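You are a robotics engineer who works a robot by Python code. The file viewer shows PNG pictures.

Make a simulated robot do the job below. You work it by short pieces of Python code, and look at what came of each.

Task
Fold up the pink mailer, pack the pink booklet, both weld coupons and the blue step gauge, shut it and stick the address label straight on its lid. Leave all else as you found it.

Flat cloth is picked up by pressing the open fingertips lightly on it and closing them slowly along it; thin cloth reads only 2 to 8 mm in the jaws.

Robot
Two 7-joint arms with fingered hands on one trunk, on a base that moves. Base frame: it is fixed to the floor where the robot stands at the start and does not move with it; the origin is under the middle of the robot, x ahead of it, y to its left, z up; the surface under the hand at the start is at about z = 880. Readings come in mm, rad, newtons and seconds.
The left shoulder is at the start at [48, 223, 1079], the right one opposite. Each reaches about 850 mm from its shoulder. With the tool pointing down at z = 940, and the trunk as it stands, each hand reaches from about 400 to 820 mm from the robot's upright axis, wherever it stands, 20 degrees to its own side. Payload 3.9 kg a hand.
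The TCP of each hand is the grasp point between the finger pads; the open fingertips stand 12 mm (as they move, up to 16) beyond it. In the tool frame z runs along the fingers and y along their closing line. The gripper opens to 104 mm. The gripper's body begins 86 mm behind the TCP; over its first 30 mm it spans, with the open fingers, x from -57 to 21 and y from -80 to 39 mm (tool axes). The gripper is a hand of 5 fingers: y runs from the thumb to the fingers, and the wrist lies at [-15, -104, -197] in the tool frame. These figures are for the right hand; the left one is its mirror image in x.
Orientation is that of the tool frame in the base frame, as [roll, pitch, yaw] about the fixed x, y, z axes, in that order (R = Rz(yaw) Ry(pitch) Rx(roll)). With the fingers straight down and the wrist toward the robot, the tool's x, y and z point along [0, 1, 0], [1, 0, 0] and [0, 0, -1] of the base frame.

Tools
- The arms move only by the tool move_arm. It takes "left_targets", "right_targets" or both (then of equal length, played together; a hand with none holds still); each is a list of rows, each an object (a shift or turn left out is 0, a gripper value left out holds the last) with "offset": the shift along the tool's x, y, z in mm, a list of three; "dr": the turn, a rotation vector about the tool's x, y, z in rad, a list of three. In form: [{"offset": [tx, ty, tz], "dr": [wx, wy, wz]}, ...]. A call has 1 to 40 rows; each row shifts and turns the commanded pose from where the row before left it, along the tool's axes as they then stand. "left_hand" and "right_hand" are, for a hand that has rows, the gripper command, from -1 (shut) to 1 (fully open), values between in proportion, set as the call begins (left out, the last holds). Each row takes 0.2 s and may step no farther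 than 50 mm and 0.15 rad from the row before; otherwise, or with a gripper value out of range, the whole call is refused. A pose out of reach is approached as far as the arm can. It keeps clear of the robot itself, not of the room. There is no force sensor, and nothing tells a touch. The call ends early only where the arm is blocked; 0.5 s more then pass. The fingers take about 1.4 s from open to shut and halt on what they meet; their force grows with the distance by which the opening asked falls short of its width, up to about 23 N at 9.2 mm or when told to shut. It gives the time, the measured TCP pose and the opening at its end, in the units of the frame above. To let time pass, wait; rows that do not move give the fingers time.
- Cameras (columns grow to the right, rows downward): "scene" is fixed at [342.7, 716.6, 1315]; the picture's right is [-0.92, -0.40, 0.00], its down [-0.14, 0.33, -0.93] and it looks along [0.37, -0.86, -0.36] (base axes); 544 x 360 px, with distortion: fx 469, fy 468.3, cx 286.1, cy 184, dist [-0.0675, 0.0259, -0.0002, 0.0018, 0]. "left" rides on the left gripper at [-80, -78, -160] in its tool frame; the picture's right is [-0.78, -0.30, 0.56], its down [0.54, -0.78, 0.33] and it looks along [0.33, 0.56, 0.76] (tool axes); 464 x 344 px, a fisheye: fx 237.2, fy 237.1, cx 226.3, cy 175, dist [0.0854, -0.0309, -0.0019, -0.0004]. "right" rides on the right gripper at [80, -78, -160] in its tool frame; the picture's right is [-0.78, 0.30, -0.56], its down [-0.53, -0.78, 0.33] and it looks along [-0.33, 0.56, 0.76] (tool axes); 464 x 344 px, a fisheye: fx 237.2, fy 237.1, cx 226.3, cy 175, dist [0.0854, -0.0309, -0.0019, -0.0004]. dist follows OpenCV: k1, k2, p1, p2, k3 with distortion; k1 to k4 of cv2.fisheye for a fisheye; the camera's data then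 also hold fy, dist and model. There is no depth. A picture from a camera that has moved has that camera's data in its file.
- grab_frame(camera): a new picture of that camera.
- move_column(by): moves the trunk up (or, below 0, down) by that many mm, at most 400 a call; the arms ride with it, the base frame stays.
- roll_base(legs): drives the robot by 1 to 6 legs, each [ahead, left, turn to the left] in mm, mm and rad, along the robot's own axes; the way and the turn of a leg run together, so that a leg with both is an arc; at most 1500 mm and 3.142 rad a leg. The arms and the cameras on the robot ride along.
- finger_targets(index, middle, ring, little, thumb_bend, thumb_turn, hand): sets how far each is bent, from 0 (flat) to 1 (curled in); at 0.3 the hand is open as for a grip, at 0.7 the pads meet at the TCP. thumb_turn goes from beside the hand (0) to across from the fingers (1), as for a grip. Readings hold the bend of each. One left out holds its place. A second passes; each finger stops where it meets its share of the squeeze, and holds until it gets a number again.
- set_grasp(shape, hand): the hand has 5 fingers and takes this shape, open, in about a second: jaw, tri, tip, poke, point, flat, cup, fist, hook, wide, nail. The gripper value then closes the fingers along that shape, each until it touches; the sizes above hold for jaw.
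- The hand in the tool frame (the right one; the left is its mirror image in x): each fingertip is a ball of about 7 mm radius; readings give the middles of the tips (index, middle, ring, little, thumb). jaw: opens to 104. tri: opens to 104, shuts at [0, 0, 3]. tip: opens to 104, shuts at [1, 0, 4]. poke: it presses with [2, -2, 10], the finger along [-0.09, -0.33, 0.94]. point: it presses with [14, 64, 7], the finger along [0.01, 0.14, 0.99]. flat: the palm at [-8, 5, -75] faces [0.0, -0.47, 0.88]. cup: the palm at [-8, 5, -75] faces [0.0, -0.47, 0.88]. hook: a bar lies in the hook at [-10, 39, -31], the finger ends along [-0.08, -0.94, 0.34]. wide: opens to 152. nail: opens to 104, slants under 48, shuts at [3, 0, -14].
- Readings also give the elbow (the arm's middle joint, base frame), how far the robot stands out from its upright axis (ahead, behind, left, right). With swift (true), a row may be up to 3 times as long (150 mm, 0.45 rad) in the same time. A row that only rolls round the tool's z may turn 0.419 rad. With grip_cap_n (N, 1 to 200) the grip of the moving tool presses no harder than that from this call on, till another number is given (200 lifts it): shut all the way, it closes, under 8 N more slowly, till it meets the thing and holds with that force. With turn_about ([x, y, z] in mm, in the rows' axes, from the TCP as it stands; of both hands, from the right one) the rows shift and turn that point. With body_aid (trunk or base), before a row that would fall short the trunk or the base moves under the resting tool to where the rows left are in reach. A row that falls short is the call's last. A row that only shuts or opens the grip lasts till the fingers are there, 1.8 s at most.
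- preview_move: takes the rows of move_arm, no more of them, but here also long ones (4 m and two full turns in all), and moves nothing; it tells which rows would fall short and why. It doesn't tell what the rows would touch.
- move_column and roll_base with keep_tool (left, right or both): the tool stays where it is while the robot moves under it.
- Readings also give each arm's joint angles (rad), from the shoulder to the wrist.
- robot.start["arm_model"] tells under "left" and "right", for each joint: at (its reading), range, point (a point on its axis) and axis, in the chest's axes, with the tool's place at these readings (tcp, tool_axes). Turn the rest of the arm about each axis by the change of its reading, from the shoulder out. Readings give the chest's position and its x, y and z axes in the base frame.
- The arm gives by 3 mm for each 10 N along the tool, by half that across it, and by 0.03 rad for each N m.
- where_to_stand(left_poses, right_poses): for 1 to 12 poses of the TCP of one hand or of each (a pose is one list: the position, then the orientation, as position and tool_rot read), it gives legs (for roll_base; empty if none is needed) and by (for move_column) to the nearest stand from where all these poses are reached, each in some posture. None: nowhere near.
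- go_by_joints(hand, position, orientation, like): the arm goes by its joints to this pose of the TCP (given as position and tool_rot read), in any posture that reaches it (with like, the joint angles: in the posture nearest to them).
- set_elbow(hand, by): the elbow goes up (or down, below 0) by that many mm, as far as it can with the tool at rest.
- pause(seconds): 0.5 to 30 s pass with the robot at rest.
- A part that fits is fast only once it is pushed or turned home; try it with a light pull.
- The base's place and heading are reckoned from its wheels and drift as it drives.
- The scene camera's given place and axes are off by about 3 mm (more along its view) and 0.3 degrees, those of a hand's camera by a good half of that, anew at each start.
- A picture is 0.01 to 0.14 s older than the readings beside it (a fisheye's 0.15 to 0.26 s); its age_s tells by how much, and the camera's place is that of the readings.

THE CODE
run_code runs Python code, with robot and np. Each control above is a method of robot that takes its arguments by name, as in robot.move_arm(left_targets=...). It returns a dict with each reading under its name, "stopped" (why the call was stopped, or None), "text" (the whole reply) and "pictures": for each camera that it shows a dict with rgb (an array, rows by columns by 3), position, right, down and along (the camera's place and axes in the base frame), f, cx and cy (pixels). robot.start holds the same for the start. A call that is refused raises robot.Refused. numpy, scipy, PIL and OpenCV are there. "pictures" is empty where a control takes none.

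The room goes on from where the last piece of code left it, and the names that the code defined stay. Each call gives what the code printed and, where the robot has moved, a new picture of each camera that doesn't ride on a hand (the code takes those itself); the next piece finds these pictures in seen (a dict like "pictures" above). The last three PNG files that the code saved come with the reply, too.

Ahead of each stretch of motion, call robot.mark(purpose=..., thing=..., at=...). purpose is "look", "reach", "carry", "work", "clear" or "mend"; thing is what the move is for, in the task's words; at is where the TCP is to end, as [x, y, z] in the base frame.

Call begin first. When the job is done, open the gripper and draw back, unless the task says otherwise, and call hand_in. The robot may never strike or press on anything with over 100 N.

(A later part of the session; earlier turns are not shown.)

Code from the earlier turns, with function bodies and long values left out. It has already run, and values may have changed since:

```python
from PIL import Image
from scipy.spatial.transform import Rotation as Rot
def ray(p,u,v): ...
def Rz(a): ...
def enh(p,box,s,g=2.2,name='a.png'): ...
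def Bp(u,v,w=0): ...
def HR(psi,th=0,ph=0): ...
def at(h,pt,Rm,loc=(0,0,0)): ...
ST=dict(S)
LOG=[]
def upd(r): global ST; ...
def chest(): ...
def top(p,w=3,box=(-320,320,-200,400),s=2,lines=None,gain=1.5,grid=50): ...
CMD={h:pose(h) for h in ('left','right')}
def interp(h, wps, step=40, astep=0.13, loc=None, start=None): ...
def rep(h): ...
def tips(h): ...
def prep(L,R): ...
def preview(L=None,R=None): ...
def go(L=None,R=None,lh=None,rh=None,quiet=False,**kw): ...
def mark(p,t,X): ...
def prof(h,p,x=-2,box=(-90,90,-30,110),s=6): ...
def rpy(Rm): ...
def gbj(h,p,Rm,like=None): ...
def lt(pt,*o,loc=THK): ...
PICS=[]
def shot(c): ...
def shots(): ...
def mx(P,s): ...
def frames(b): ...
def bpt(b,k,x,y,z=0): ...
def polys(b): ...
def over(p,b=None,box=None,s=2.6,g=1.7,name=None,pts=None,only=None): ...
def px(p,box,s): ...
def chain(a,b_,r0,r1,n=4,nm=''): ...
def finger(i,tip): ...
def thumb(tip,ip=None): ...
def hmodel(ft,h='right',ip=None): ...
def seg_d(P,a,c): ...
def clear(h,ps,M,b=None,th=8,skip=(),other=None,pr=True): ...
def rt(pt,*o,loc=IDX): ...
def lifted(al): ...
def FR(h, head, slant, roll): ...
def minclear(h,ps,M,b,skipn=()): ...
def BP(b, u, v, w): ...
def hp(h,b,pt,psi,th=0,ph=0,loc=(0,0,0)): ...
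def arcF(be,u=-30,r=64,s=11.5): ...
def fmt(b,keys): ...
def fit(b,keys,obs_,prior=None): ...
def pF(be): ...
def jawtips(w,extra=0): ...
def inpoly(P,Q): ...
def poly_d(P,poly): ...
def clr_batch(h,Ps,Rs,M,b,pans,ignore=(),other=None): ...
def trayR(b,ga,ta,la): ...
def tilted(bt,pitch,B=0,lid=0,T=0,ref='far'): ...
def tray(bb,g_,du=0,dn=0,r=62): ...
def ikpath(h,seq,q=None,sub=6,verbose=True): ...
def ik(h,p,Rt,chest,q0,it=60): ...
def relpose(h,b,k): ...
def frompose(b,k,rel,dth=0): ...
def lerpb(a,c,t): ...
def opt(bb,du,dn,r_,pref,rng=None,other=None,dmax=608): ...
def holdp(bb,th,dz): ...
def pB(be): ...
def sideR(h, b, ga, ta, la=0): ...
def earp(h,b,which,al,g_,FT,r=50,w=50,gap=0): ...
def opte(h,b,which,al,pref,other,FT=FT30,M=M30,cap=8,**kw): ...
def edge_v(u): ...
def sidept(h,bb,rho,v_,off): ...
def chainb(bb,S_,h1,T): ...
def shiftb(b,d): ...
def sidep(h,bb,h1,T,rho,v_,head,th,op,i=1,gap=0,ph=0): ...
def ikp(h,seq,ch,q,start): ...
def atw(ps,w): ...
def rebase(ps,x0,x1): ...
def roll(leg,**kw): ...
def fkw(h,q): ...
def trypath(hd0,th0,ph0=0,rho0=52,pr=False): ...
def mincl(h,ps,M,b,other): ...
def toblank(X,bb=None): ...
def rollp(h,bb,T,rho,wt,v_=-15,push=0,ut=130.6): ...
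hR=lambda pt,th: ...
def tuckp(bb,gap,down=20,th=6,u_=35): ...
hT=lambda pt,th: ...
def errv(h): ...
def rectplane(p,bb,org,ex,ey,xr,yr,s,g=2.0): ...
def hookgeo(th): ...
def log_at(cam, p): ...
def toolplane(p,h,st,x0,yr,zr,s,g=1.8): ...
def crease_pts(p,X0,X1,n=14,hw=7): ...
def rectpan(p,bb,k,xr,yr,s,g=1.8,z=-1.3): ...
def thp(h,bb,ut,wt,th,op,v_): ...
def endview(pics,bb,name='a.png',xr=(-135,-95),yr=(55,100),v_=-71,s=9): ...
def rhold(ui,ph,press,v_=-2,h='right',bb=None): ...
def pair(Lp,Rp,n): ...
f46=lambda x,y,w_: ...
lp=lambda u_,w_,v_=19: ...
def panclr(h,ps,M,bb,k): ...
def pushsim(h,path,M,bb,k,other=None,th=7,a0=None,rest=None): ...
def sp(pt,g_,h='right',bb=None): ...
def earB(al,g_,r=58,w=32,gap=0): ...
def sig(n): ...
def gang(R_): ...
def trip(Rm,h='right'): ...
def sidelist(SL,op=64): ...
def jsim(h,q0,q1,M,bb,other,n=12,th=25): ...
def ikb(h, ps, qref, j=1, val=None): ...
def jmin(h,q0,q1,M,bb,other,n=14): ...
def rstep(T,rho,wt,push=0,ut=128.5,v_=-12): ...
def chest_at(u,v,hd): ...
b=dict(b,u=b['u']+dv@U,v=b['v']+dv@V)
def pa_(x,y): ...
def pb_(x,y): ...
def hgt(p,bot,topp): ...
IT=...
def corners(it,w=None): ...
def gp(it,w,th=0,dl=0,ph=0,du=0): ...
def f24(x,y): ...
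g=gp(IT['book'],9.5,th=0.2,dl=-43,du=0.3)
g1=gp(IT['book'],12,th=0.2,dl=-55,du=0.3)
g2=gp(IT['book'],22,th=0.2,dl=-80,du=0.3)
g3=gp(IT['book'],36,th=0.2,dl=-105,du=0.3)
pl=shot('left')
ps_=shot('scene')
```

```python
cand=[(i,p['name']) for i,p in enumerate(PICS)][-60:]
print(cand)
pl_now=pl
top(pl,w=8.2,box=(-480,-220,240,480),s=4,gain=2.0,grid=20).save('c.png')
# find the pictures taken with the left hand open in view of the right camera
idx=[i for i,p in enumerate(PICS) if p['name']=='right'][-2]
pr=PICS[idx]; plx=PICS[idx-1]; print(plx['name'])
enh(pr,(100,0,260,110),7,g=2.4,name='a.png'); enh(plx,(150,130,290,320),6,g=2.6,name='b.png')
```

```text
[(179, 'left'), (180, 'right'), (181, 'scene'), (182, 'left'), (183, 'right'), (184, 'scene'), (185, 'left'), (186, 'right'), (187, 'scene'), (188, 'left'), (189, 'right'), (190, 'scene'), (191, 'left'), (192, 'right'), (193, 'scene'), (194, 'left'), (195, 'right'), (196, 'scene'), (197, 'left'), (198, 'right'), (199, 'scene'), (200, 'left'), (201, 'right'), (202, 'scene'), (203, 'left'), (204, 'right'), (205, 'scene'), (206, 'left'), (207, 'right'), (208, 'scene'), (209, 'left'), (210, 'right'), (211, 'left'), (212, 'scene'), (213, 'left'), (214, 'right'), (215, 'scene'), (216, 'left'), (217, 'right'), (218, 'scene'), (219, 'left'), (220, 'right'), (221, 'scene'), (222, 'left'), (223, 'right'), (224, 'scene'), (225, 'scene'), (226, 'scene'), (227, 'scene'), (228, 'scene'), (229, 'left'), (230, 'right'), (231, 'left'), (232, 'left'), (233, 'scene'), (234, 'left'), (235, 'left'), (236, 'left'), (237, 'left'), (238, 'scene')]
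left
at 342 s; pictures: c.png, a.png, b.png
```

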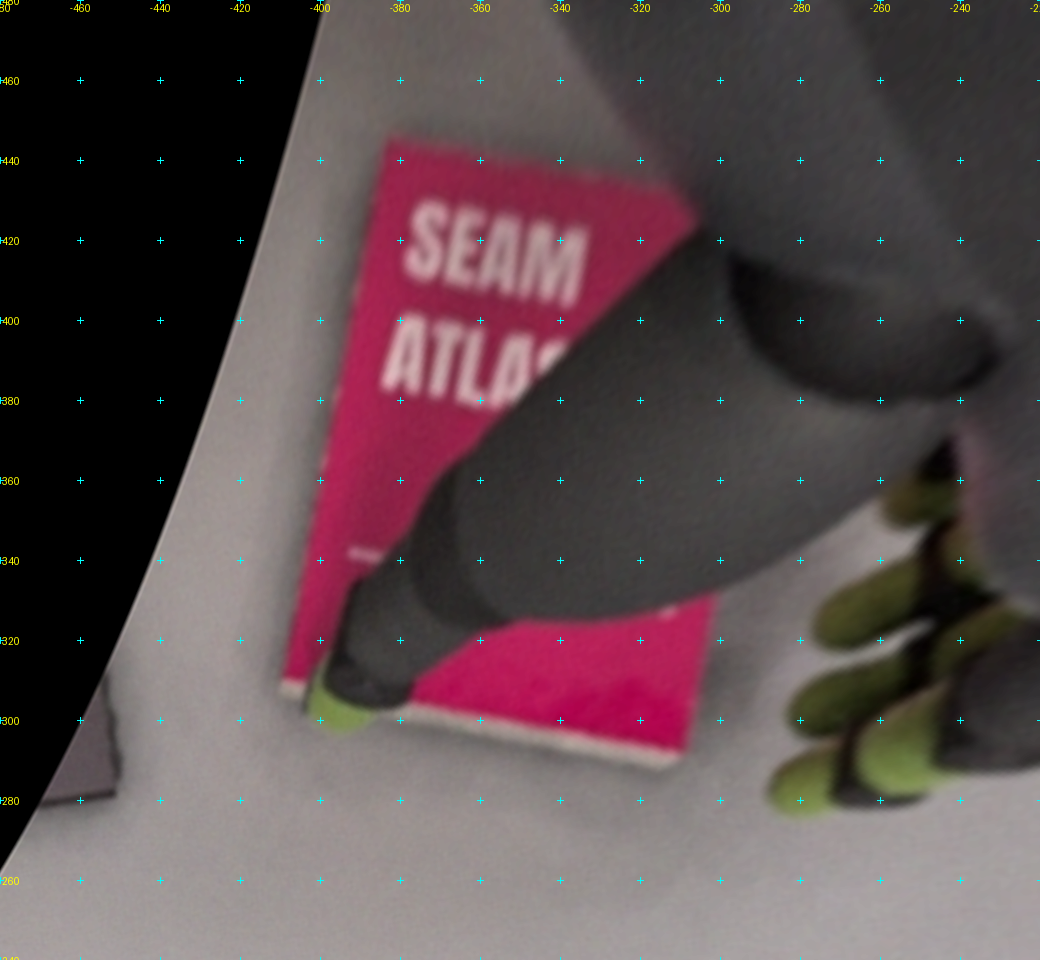

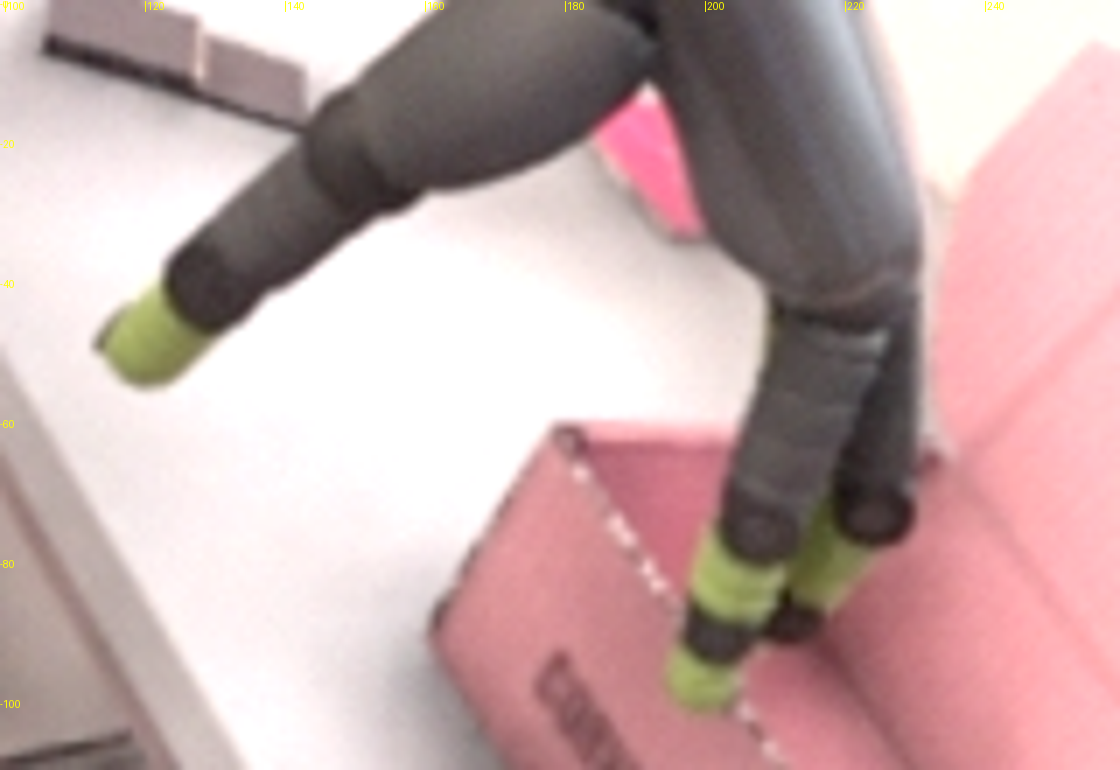

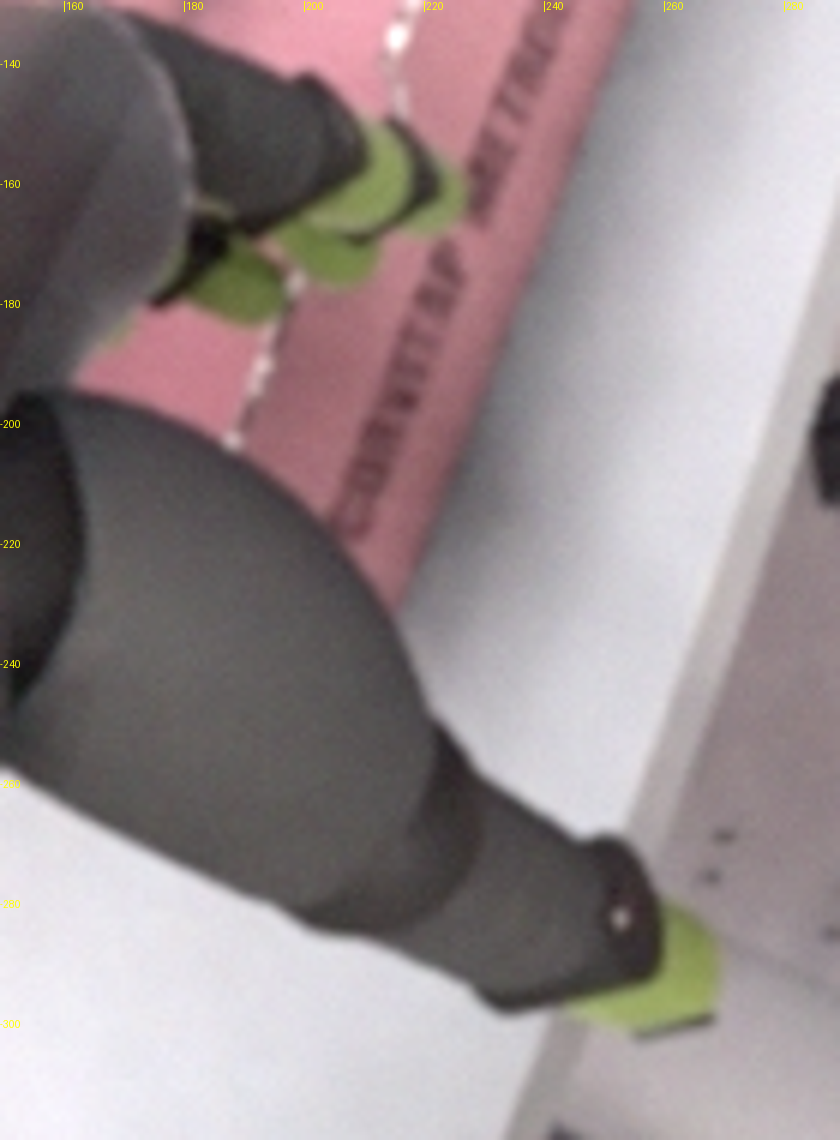

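```python
L324=[i for i in LOG if abs(i['time_s']-323.8)<0.3][-1]
pT=np.array(L324['left_position']); RT=Rot.from_euler('xyz',L324['left_tool_rot']).as_matrix()
def onx(p,x,y,X0):
    o,d=p['position'],ray(p,x,y)
    if isinstance(d,tuple): o,d=d
    o=RT.T@(np.array(o)-pT); d=RT.T@d; t=(X0-o[0])/d[0]; return (o+t*d).round(1)
f=lambda x,y:(100+x/7-.5,y/7-.5)
for n,c,X0 in [('thumb tip',(148,347),0),('thumb IP',(212,290),0),('thumb MP',(360,150),0),('thumb inner tip',(178,375),0),('thumb inner IP',(222,335),0),('idx tip',(702,680),-6),('idx DIP',(722,635),-6),('idx PIP',(762,520),-7),('idx MCP',(835,280),-8),('idx inner tip',(666,675),-6),('idx inner mid',(692,590),-6)]:
    print(n,onx(pr,*f(*c),X0))
print(L324['left_fingertips'])
```

```text
thumb tip [  0.  -60.7   2.1]
thumb IP [  0.  -55.3 -14. ]
thumb MP [  0.  -45.5 -49.5]
thumb inner tip [  0.  -53.8   4.4]
thumb inner IP [  0.  -50.3  -7.1]
idx tip [-6.  56.7  3.4]
idx DIP [-6.  53.6 -7.7]
idx PIP [ -7.   44.4 -33.2]
idx MCP [ -8.   26.3 -77.3]
idx inner tip [-6.  50.5  6.6]
idx inner mid [ -6.   43.5 -12.7]
[[-5.6, 56.9, 3.5], [11.4, 59.2, 4.4], [26.9, 59.4, -0.4], [43.1, 56.8, -19.7], [0.5, -60.4, 1.3]]
at 342 s; pictures: none, as the robot has not moved
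```

```python
IT['book'].update(c=(-347.3,368),a=-10.3)
g=gp(IT['book'],9.2,th=1,dl=-20,du=0.6)
mark('mend','pink booklet: take it by its edges to slide it',g[0])
r=go(interp('left',[atw(g,24),(*atw(g,15),9)],step=25),lh=114/76-1,grip_cap_n=200)
print(ST['left_width'],tips('left').round(1))
pl=shot('left'); over(pl,None,box=(110,110,330,335),s=5,g=2.4,name='b.png',pts=corners(IT['book']))
top(pl,w=9.5,box=(-480,-220,240,480),s=4,gain=2.0,grid=20).save('c.png')
```

```text
left tcp [-350.2  346.8   16.4] err [ 0.1 -1.4  1.4] rot err 0.004 w 115.1 q [ 1.65  0.89 -1.16  0.34  1.88 -1.61 -1.48] elb [-500.   79.  194.]
115.1 [[-288.4  328.9   17.6]
 [-285.   346.4   15.6]
 [-281.5  362.1   18.9]
 [-281.6  378.3   40.5]
 [-413.6  357.8   16.8]]
at 344 s; pictures: scene, b.png, c.png
```

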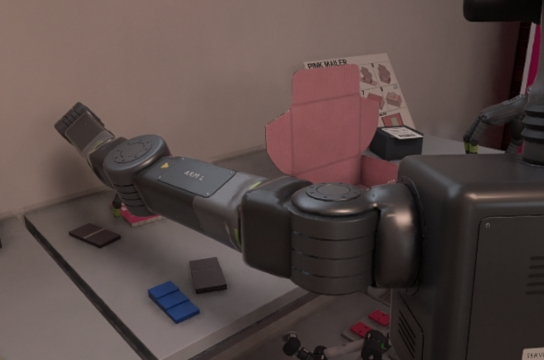

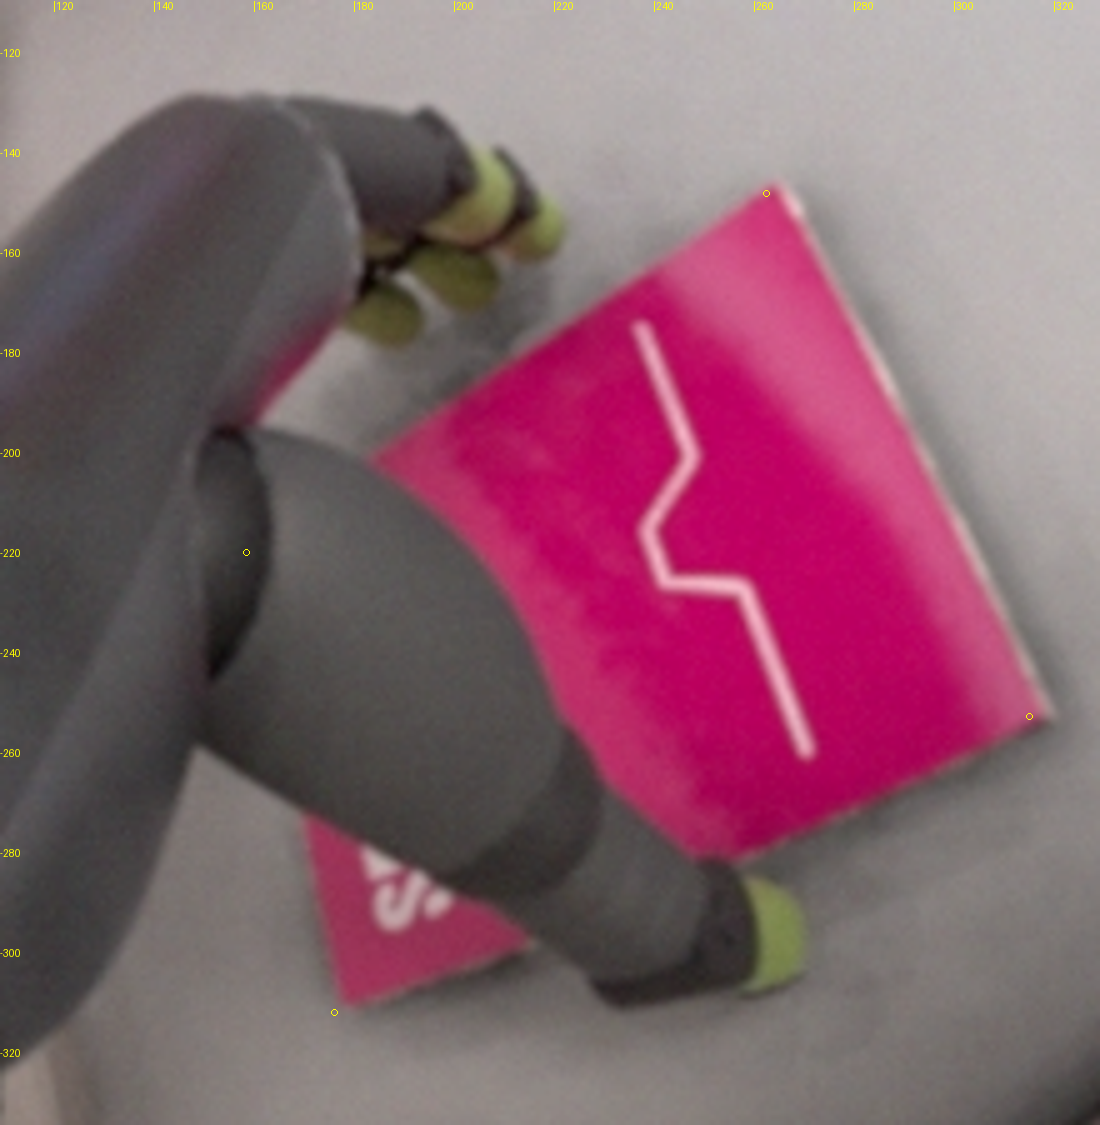

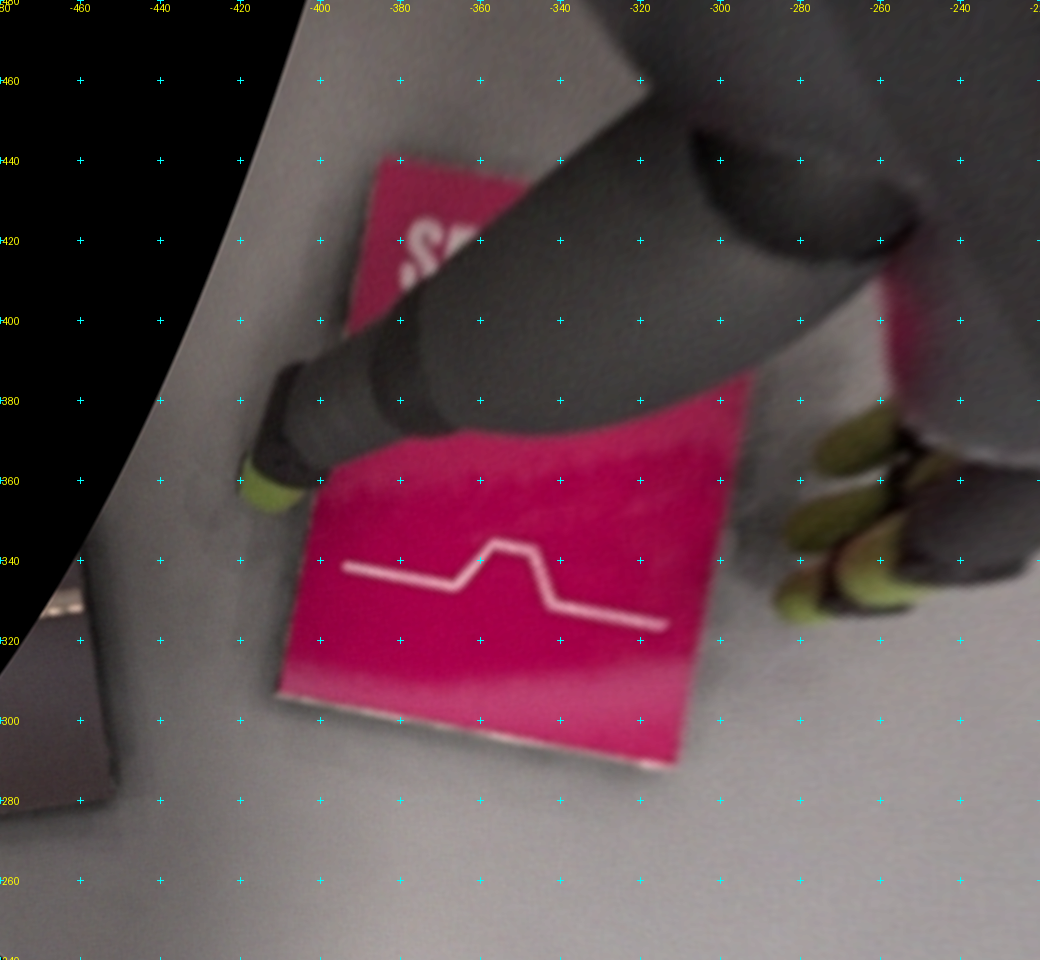

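```python
IT['book'].update(c=(-347.7,365.3),a=-10.4)
def bk(u,v,a,w=8.8): return gp(dict(c=(u,v),a=a),w,th=1,dl=-18,du=0.5)
g=bk(-347.7,365.3,-10.4,9)
way=[bk(-342,345,-10.4),bk(-318,265,-10),bk(-278,150,-16),bk(-263,40,-31),bk(-265,-80,-45)]
preview(interp('left',[g]+way,step=40))
r=go(interp('left',[g],step=5),lh=109/76-1,quiet=True)
r=go([g],lh=92/76-1,grip_cap_n=5); print(ST['left_width'],tips('left').round(1))
pa=shot('left')
mark('carry','pink booklet: slide it to the bench edge',way[-1][0])
r=go(interp('left',[(*way[0],10),way[1]],step=24)); print(ST['left_width'],tips('left').round(1))
pl=shot('left')
ims=[over(p,None,box=(110,110,330,335),s=3,g=2.4) for p in (pa,pl)]
im=Image.new('RGB',(ims[0].width*2,ims[0].height)); im.paste(ims[0],(0,0)); im.paste(ims[1],(ims[0].width,0)); im.save('b.png')
```

```text
15 rows: every row is in reach
left fingertips at the last pose, as now bent (base frame): [[506.0, 15.0, 891.0], [514.0, 0.0, 890.0], [521.0, -15.0, 893.0], [531.0, -27.0, 914.0], [623.0, 69.0, 890.0]]
left tcp [-351.3  347.3   10.6] err [-0.8 -0.2  1.6] rot err 0.004 w 103.4 q [ 1.63  0.9  -1.16  0.36  1.88 -1.6  -1.48] elb [-505.   79.  192.]
103.4 [[-295.9  331.4    8.2]
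 [-291.3  347.4    8.7]
 [-289.8  364.4   11.1]
 [-288.5  379.4   30.8]
 [-407.5  357.4    7.7]]
left tcp [-320.4  245.    10.6] err [ 0.2 -2.2  1.8] rot err 0.004 w 91.4 q [ 1.43  1.27 -1.16  1.29  2.   -1.31 -1.  ] elb [-625.   52.  175.]
91.4 [[-266.8  228.3    8.7]
 [-263.2  246.4    7.2]
 [-262.6  262.1   10.6]
 [-262.   278.3   27.4]
 [-374.5  255.2    7.7]]
at 347 s; pictures: scene, b.png
```

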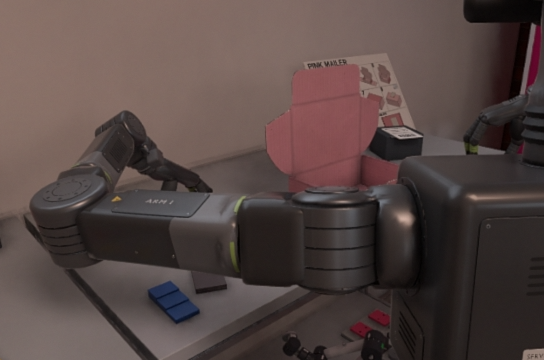

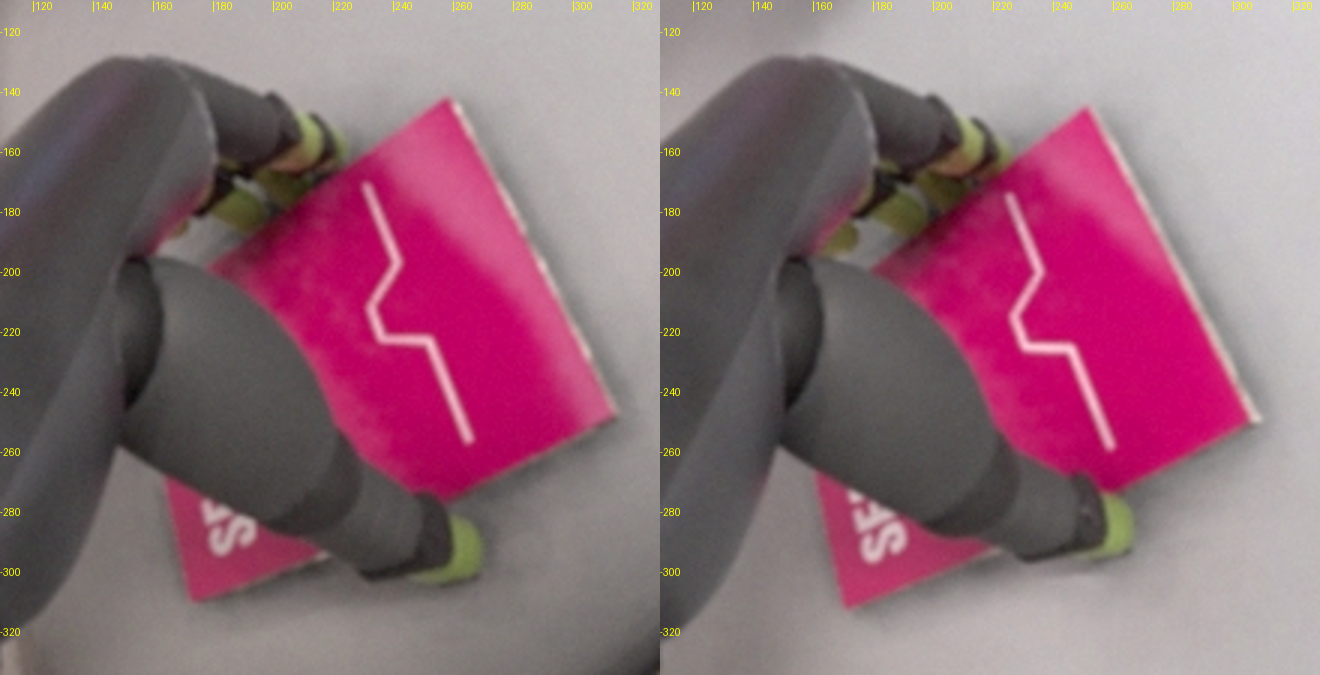

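```python
r=go(interp('left',[way[2],way[3],bk(-264,-25,-40)],step=28,astep=0.08)); print(ST['left_width'],tips('left').round(1))
P_=shots(); pl=P_['left']
over(pl,b,s=2.4,name='a.png'); top(pl,w=8.2,box=(-420,-120,-180,100),s=3.5,gain=2.0,grid=20).save('c.png')
```

```text
left tcp [-276.8  -41.6   12.2] err [-1.7 -2.5  3.4] rot err 0.006 w 94.7 q [ 1.34  1.37 -1.15  2.22  1.97 -1.14 -0.72] elb [-651.   36.  180.]
94.7 [[-237.3  -82.6    8.6]
 [-228.2  -68.5    9.3]
 [-217.1  -54.7   13.3]
 [-209.6  -42.    29.3]
 [-320.    -5.9   10.1]]
at 350 s; pictures: scene, a.png, c.png
```

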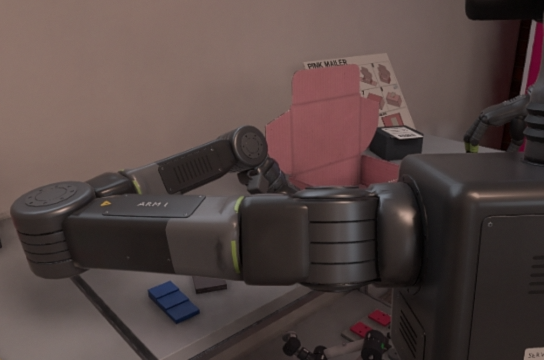

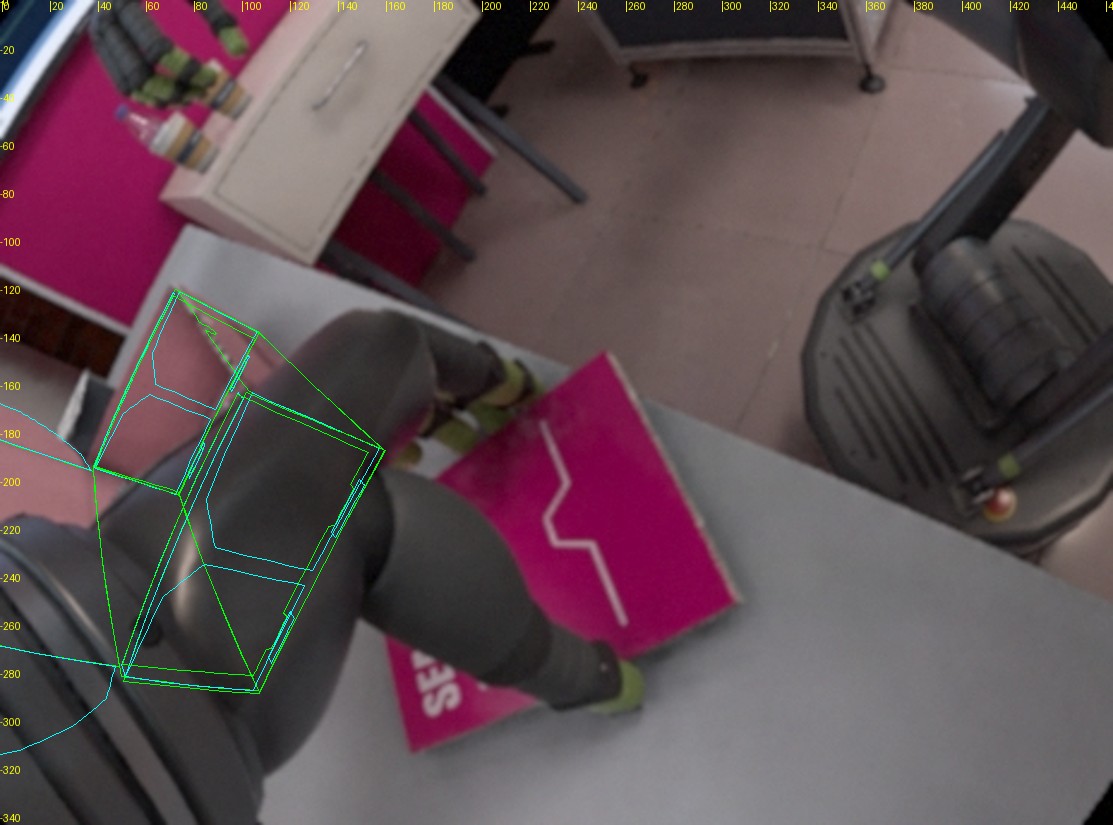

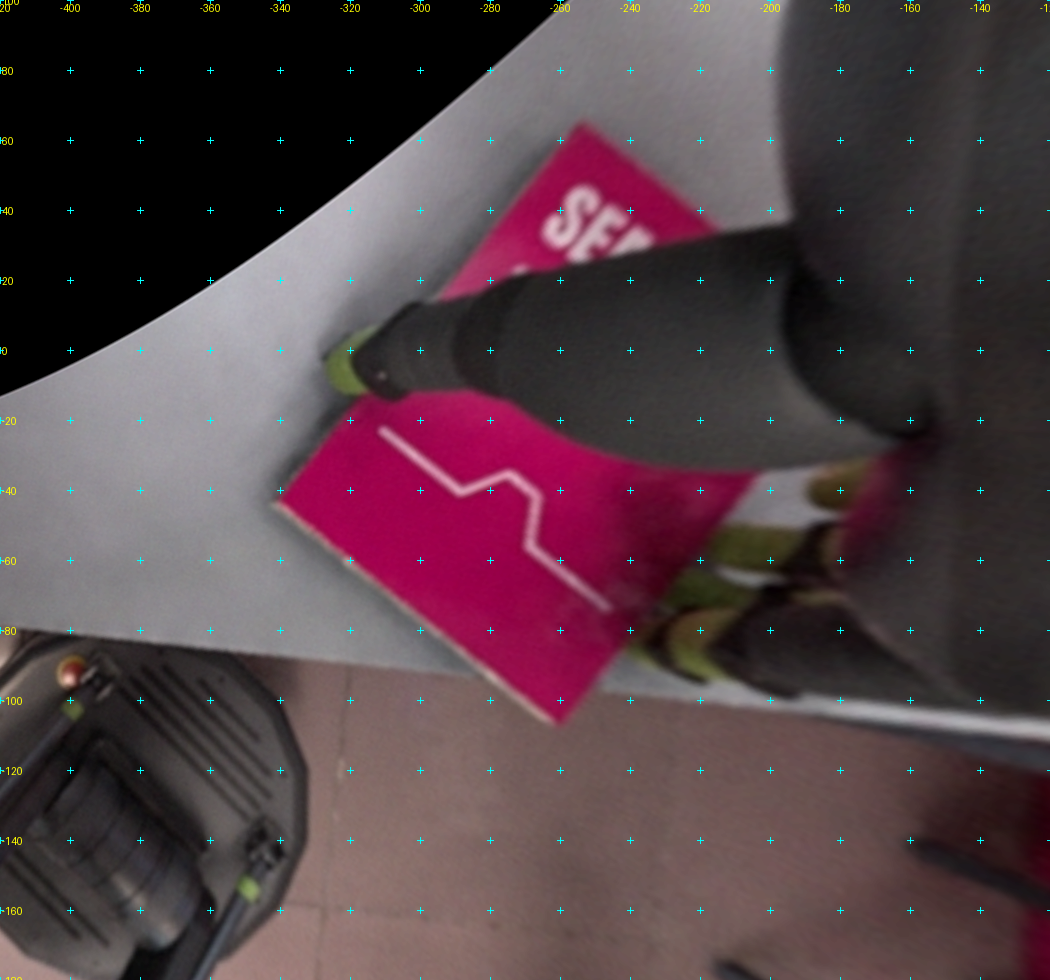

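```python
def moved(ps,c0,c1,da):
    C0=Bp(*c0,0); C1=Bp(*c1,0); Rr=Rz(np.radians(da)); return (C1+Rr@(ps[0]-C0),Rr@ps[1])
e=moved(CMD['left'],(-257,-20.5),(-258,-79.5),-4); e=(e[0]+[0,0,0.8],e[1])
r=go(interp('left',[e],step=16)+[e]); print(ST['left_width'],tips('left').round(1))
pl=shot('left'); top(pl,w=8.2,box=(-420,-120,-220,60),s=3.5,gain=2.0,grid=20).save('c.png')
```

```text
left tcp [-279.   -97.7   11.3] err [-1.5 -0.9  1.7] rot err 0.001 w 95.0 q [ 1.34  1.33 -1.15  2.37  1.91 -1.11 -0.58] elb [-644.   42.  173.]
95.0 [[-242.2 -141.2    7.7]
 [-232.2 -127.8    8.4]
 [-220.2 -114.7   12.3]
 [-211.8 -102.4   28.2]
 [-318.2  -59.3    7.6]]
at 352 s; pictures: scene, c.png
```

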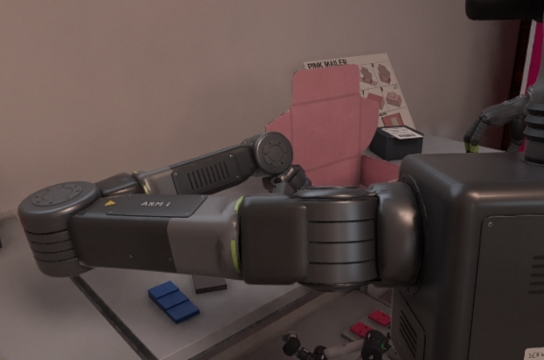

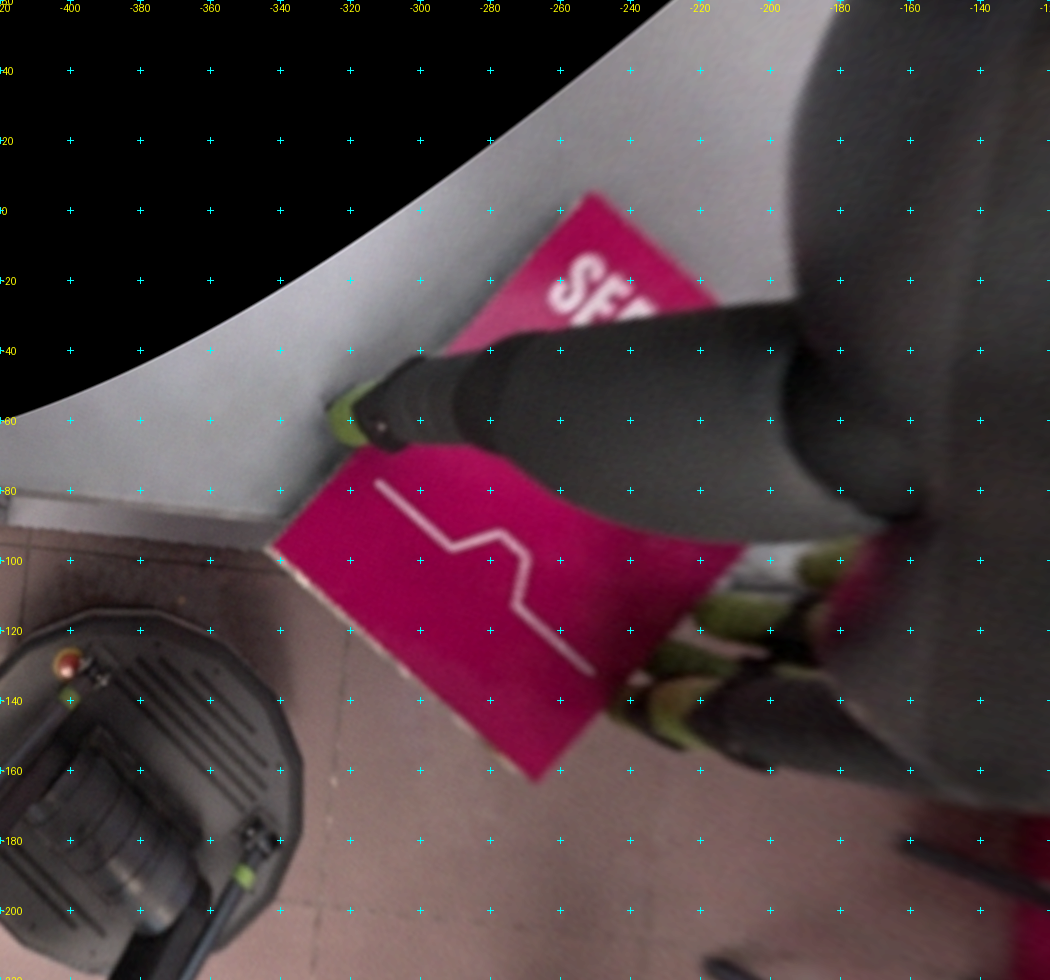

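```python
IT['book'].update(c=(-259,-79),a=-42)
e=CMD['left']
mark('clear','pink booklet',atw(e,50)[0])
r=go([atw(e,10),atw(e,11.5)],lh=122/76-1,grip_cap_n=200,quiet=True)
g=gp(IT['lap'],62,dl=-11)
mark('reach','weld coupon (lap joint)',atw(g,13)[0])
m=at('left',(-330,-45,62),HR(-129))
Lp=interp('left',[(*atw(e,34),14),m,g],step=35); preview(Lp)
r=go(Lp,lh=104/76-1)
r=upd(robot.set_grasp(shape='tri',hand='left')); print(ST['left_width'],ST['left_fingertips'])
P_=shots(); pl=P_['left']
over(pl,None,s=2.4,name='a.png',pts=np.vstack([corners(IT['lap']),corners(IT['book']),corners(IT['gauge'])])); top(pl,w=9.5,box=(-560,-220,-180,140),s=3.2,gain=2.0,grid=20).save('c.png')
```

```text
9 rows: every row is in reach
left fingertips at the last pose, as now bent (base frame): [[683.0, 108.0, 944.0], [693.0, 94.0, 944.0], [703.0, 81.0, 948.0], [715.0, 71.0, 968.0], [788.0, 192.0, 947.0]]
left tcp [-433.8   36.8   61.1] err [-3.3 -1.2 -0.9] rot err 0.005 w 96.5 q [ 1.44  1.86 -1.15  2.07  2.29 -1.38 -1.12] elb [-760.  -68.  225.]
94.6 [[-8.3, 58.3, 2.4], [10.0, 59.0, 4.1], [24.7, -8.2, -50.7], [36.1, -8.8, -56.0], [0.1, -58.9, 1.1]]
at 358 s; pictures: scene, a.png, c.png
```

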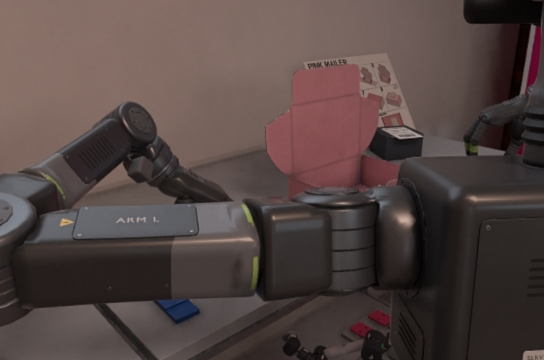

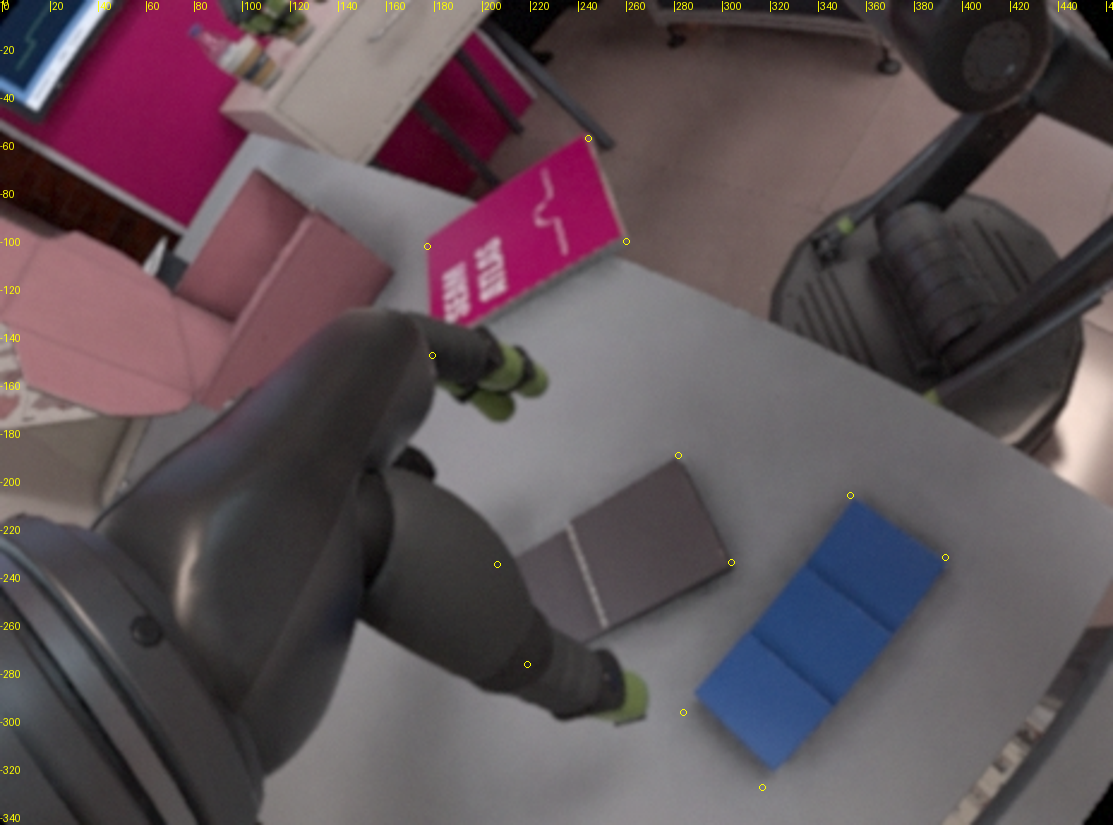

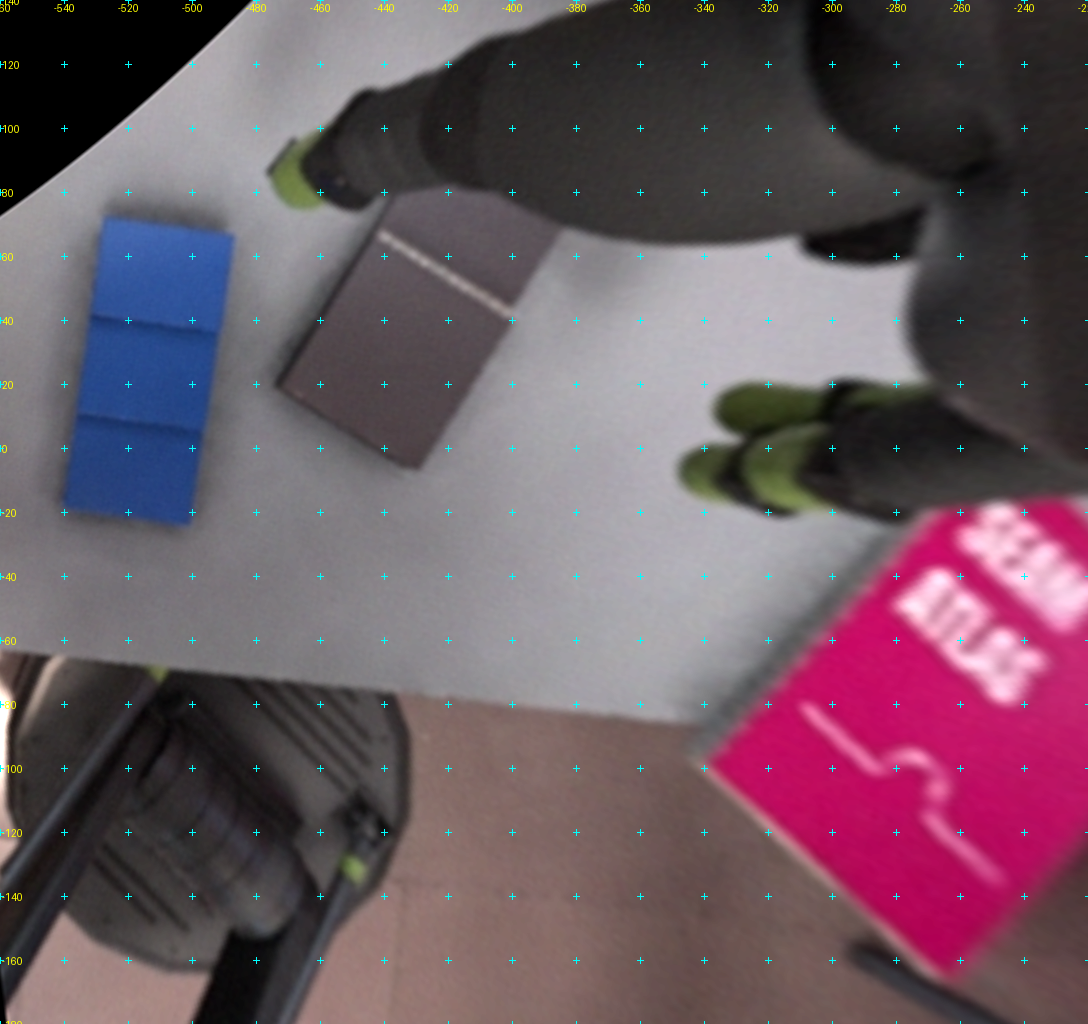

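```python
IT['lap'].update(c=(-425.5,48.7),a=-31.3); IT['gauge'].update(c=(-513.8,24),a=-8.2,L=91)
g=gp(IT['lap'],12.5,th=0.8,dl=-9.5)
r=go(interp('left',[atw(g,30),(*g,7)],step=18),lh=66/52-1); print(ST['left_width'],tips('left').round(1),ST['left_fingertips'])
r=go([g],lh=38/52-1,grip_cap_n=7); print(ST['left_width'],tips('left').round(1),ST['left_fingertips'])
pl=shot('left'); over(pl,None,box=(130,110,330,310),s=5,g=2.4,name='b.png',pts=corners(IT['lap']))
```

```text
left tcp [-431.    38.9   13. ] err [-0.5 -1.7  0.5] rot err 0.005 w 66.7 q [ 1.44  1.86 -1.34  2.08  2.24 -1.24 -1.22] elb [-762.  -70.  224.]
66.7 [[-401.7   10.4    9.7]
 [-391.8   25.1    9.5]
 [-425.2   64.6   68.1]
 [-419.7   73.7   74.1]
 [-465.9   60.3   10.1]] [[-9.1, 39.8, 3.8], [8.6, 40.6, 4.1], [25.2, -7.7, -55.1], [35.8, -7.6, -61.1], [0.0, -41.0, 2.3]]
left tcp [-431.2   39.1   13. ] err [-0.7 -1.4  0.5] rot err 0.004 w 44.7 q [ 1.44  1.86 -1.34  2.08  2.24 -1.24 -1.22] elb [-762.  -70.  224.]
44.7 [[-410.9   16.7    9.3]
 [-401.8   32.2    9. ]
 [-424.6   64.5   73. ]
 [-419.1   73.3   78.5]
 [-457.6   55.6    9.9]] [[-8.7, 28.9, 4.1], [9.3, 28.6, 4.4], [25.3, -6.8, -60.0], [35.7, -6.6, -65.5], [0.3, -31.2, 2.7]]
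at 364 s; pictures: scene, b.png
```

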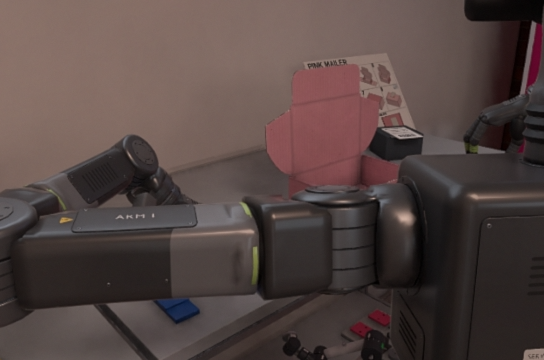

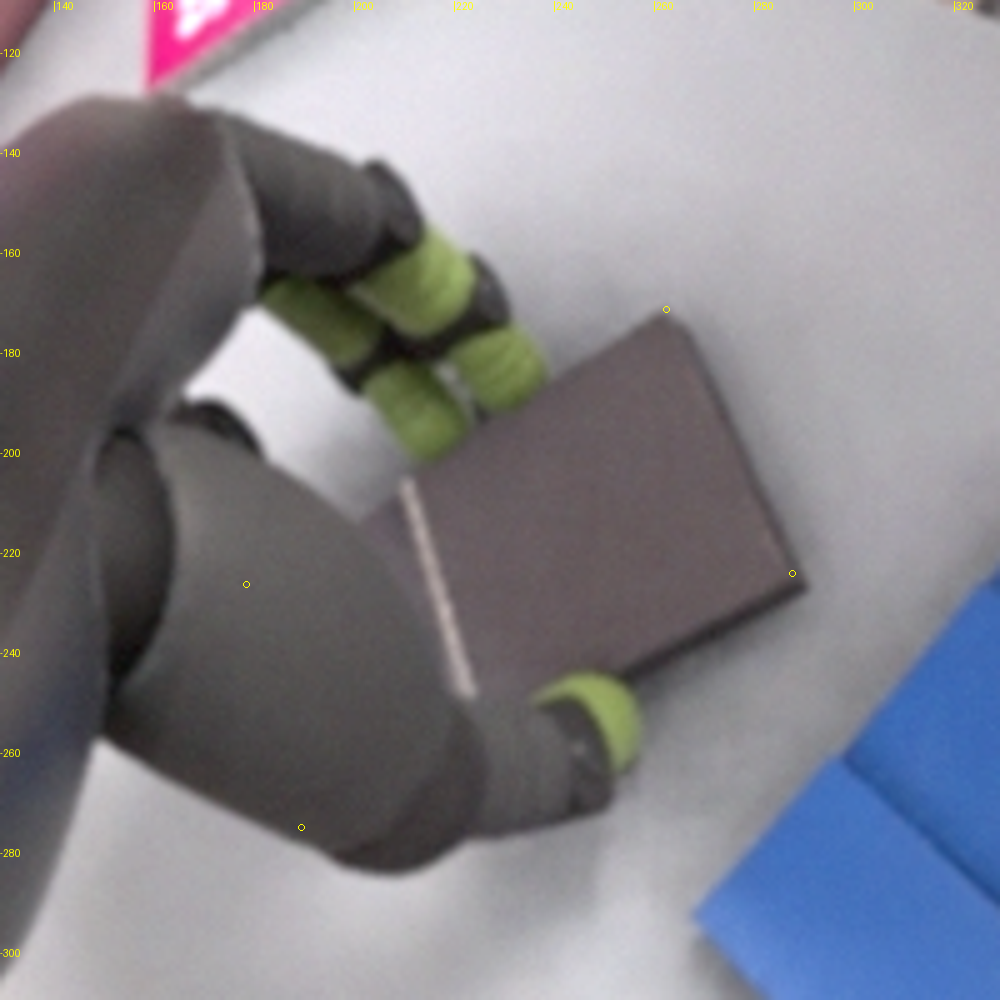

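```python
g=gp(IT['lap'],9.2,th=1.2,dl=-9.5)
r=go([g,g],lh=57/52-1); print(ST['left_width'],tips('left').round(1))
r=go([g],lh=34/52-1,grip_cap_n=14); print(ST['left_width'],tips('left').round(1),ST['left_fingertips'])
pl=shot('left'); over(pl,None,box=(130,110,330,310),s=5,g=2.4,name='b.png',pts=corners(IT['lap']))
```

```text
left tcp [-430.6   39.4   12.4] err [-0.2 -1.2  3.2] rot err 0.001 w 54.5 q [ 1.44  1.86 -1.34  2.07  2.24 -1.24 -1.22] elb [-762.  -70.  224.]
54.5 [[-405.3   13.2    8.9]
 [-397.4   28.     8.9]
 [-425.    64.8   71. ]
 [-419.2   74.1   77.3]
 [-460.1   57.6    9. ]]
left tcp [-431.8   39.3   12.1] err [-1.4 -1.2  2.9] rot err 0.003 w 43.4 q [ 1.44  1.86 -1.34  2.07  2.24 -1.24 -1.22] elb [-762.  -70.  224.]
43.4 [[-410.5   18.3    8.7]
 [-402.5   32.4    8.4]
 [-425.8   64.5   74.4]
 [-421.5   75.    80.4]
 [-459.    55.3    9.3]] [[-6.9, 29.1, 4.0], [9.3, 28.6, 4.3], [24.7, -6.7, -62.4], [36.0, -8.4, -68.4], [-0.5, -31.5, 2.2]]
at 366 s; pictures: scene, b.png
```

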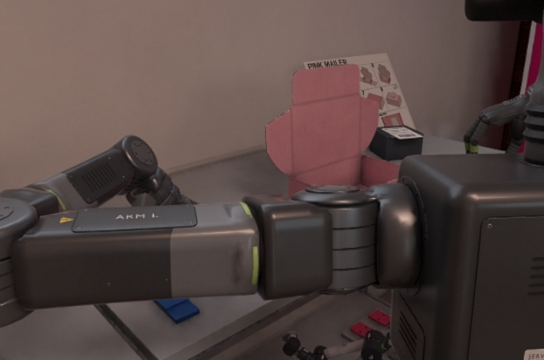

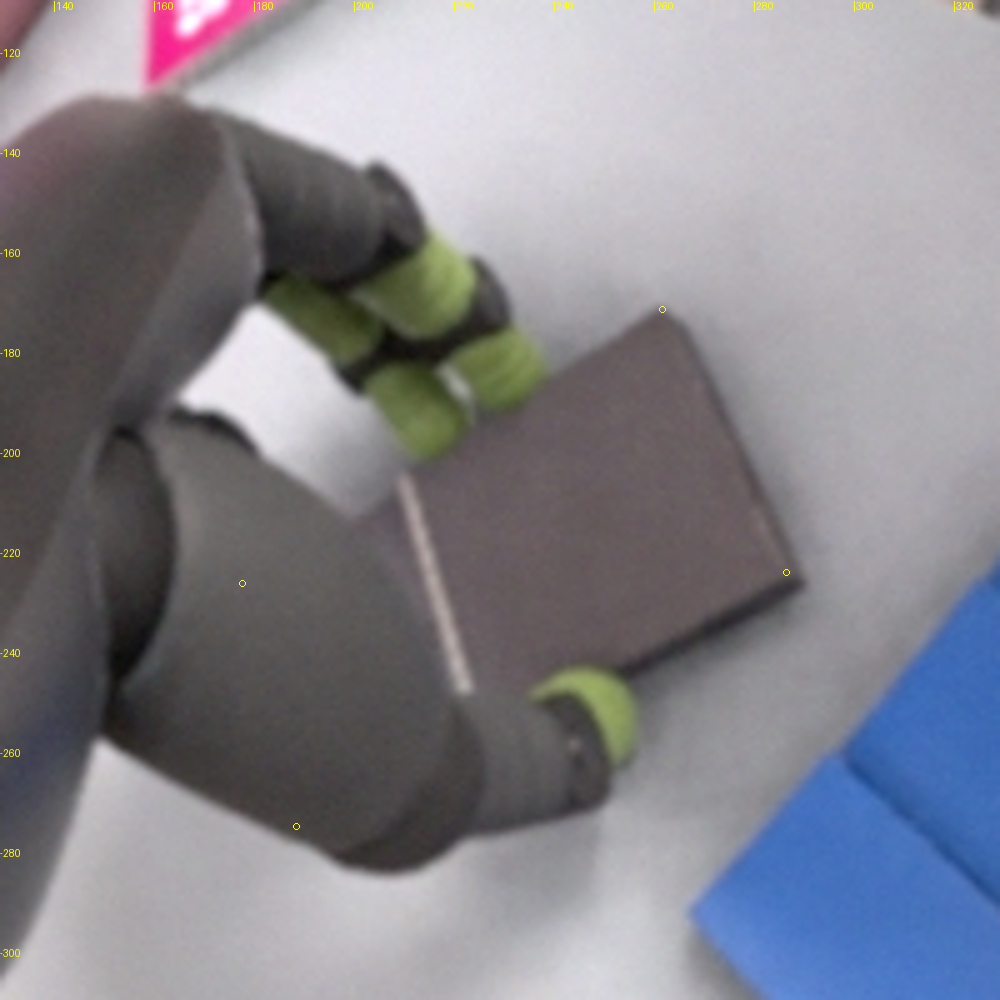

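```python
pb0=pl
mark('carry','weld coupon (lap joint)',hp('left',b,(40,-9,15),-90)[0])
r=go([atw(g,13),atw(g,18),atw(g,24),atw(g,29)]); print(ST['left_width'],tips('left').round(1),ST['left_fingertips'])
pl=shot('left')
ims=[over(p,None,box=(130,110,330,310),s=3.2,g=2.4) for p in (pb0,pl)]
im=Image.new('RGB',(ims[0].width*2,ims[0].height)); im.paste(ims[0],(0,0)); im.paste(ims[1],(ims[0].width,0)); im.save('b.png')
```

```text
left tcp [-432.2   38.6   31.3] err [-1.8 -2.   2.3] rot err 0.001 w 43.5 q [ 1.46  1.86 -1.29  2.07  2.26 -1.29 -1.19] elb [-762.  -69.  224.]
43.5 [[-410.9   17.5   27.9]
 [-402.9   31.6   27.6]
 [-424.7   63.1   95.9]
 [-418.8   73.6  101.4]
 [-459.4   54.5   28.4]] [[-6.9, 29.1, 4.0], [9.3, 28.6, 4.3], [24.8, -4.9, -64.7], [36.8, -5.2, -70.3], [-0.5, -31.5, 2.2]]
at 367 s; pictures: scene, b.png
```

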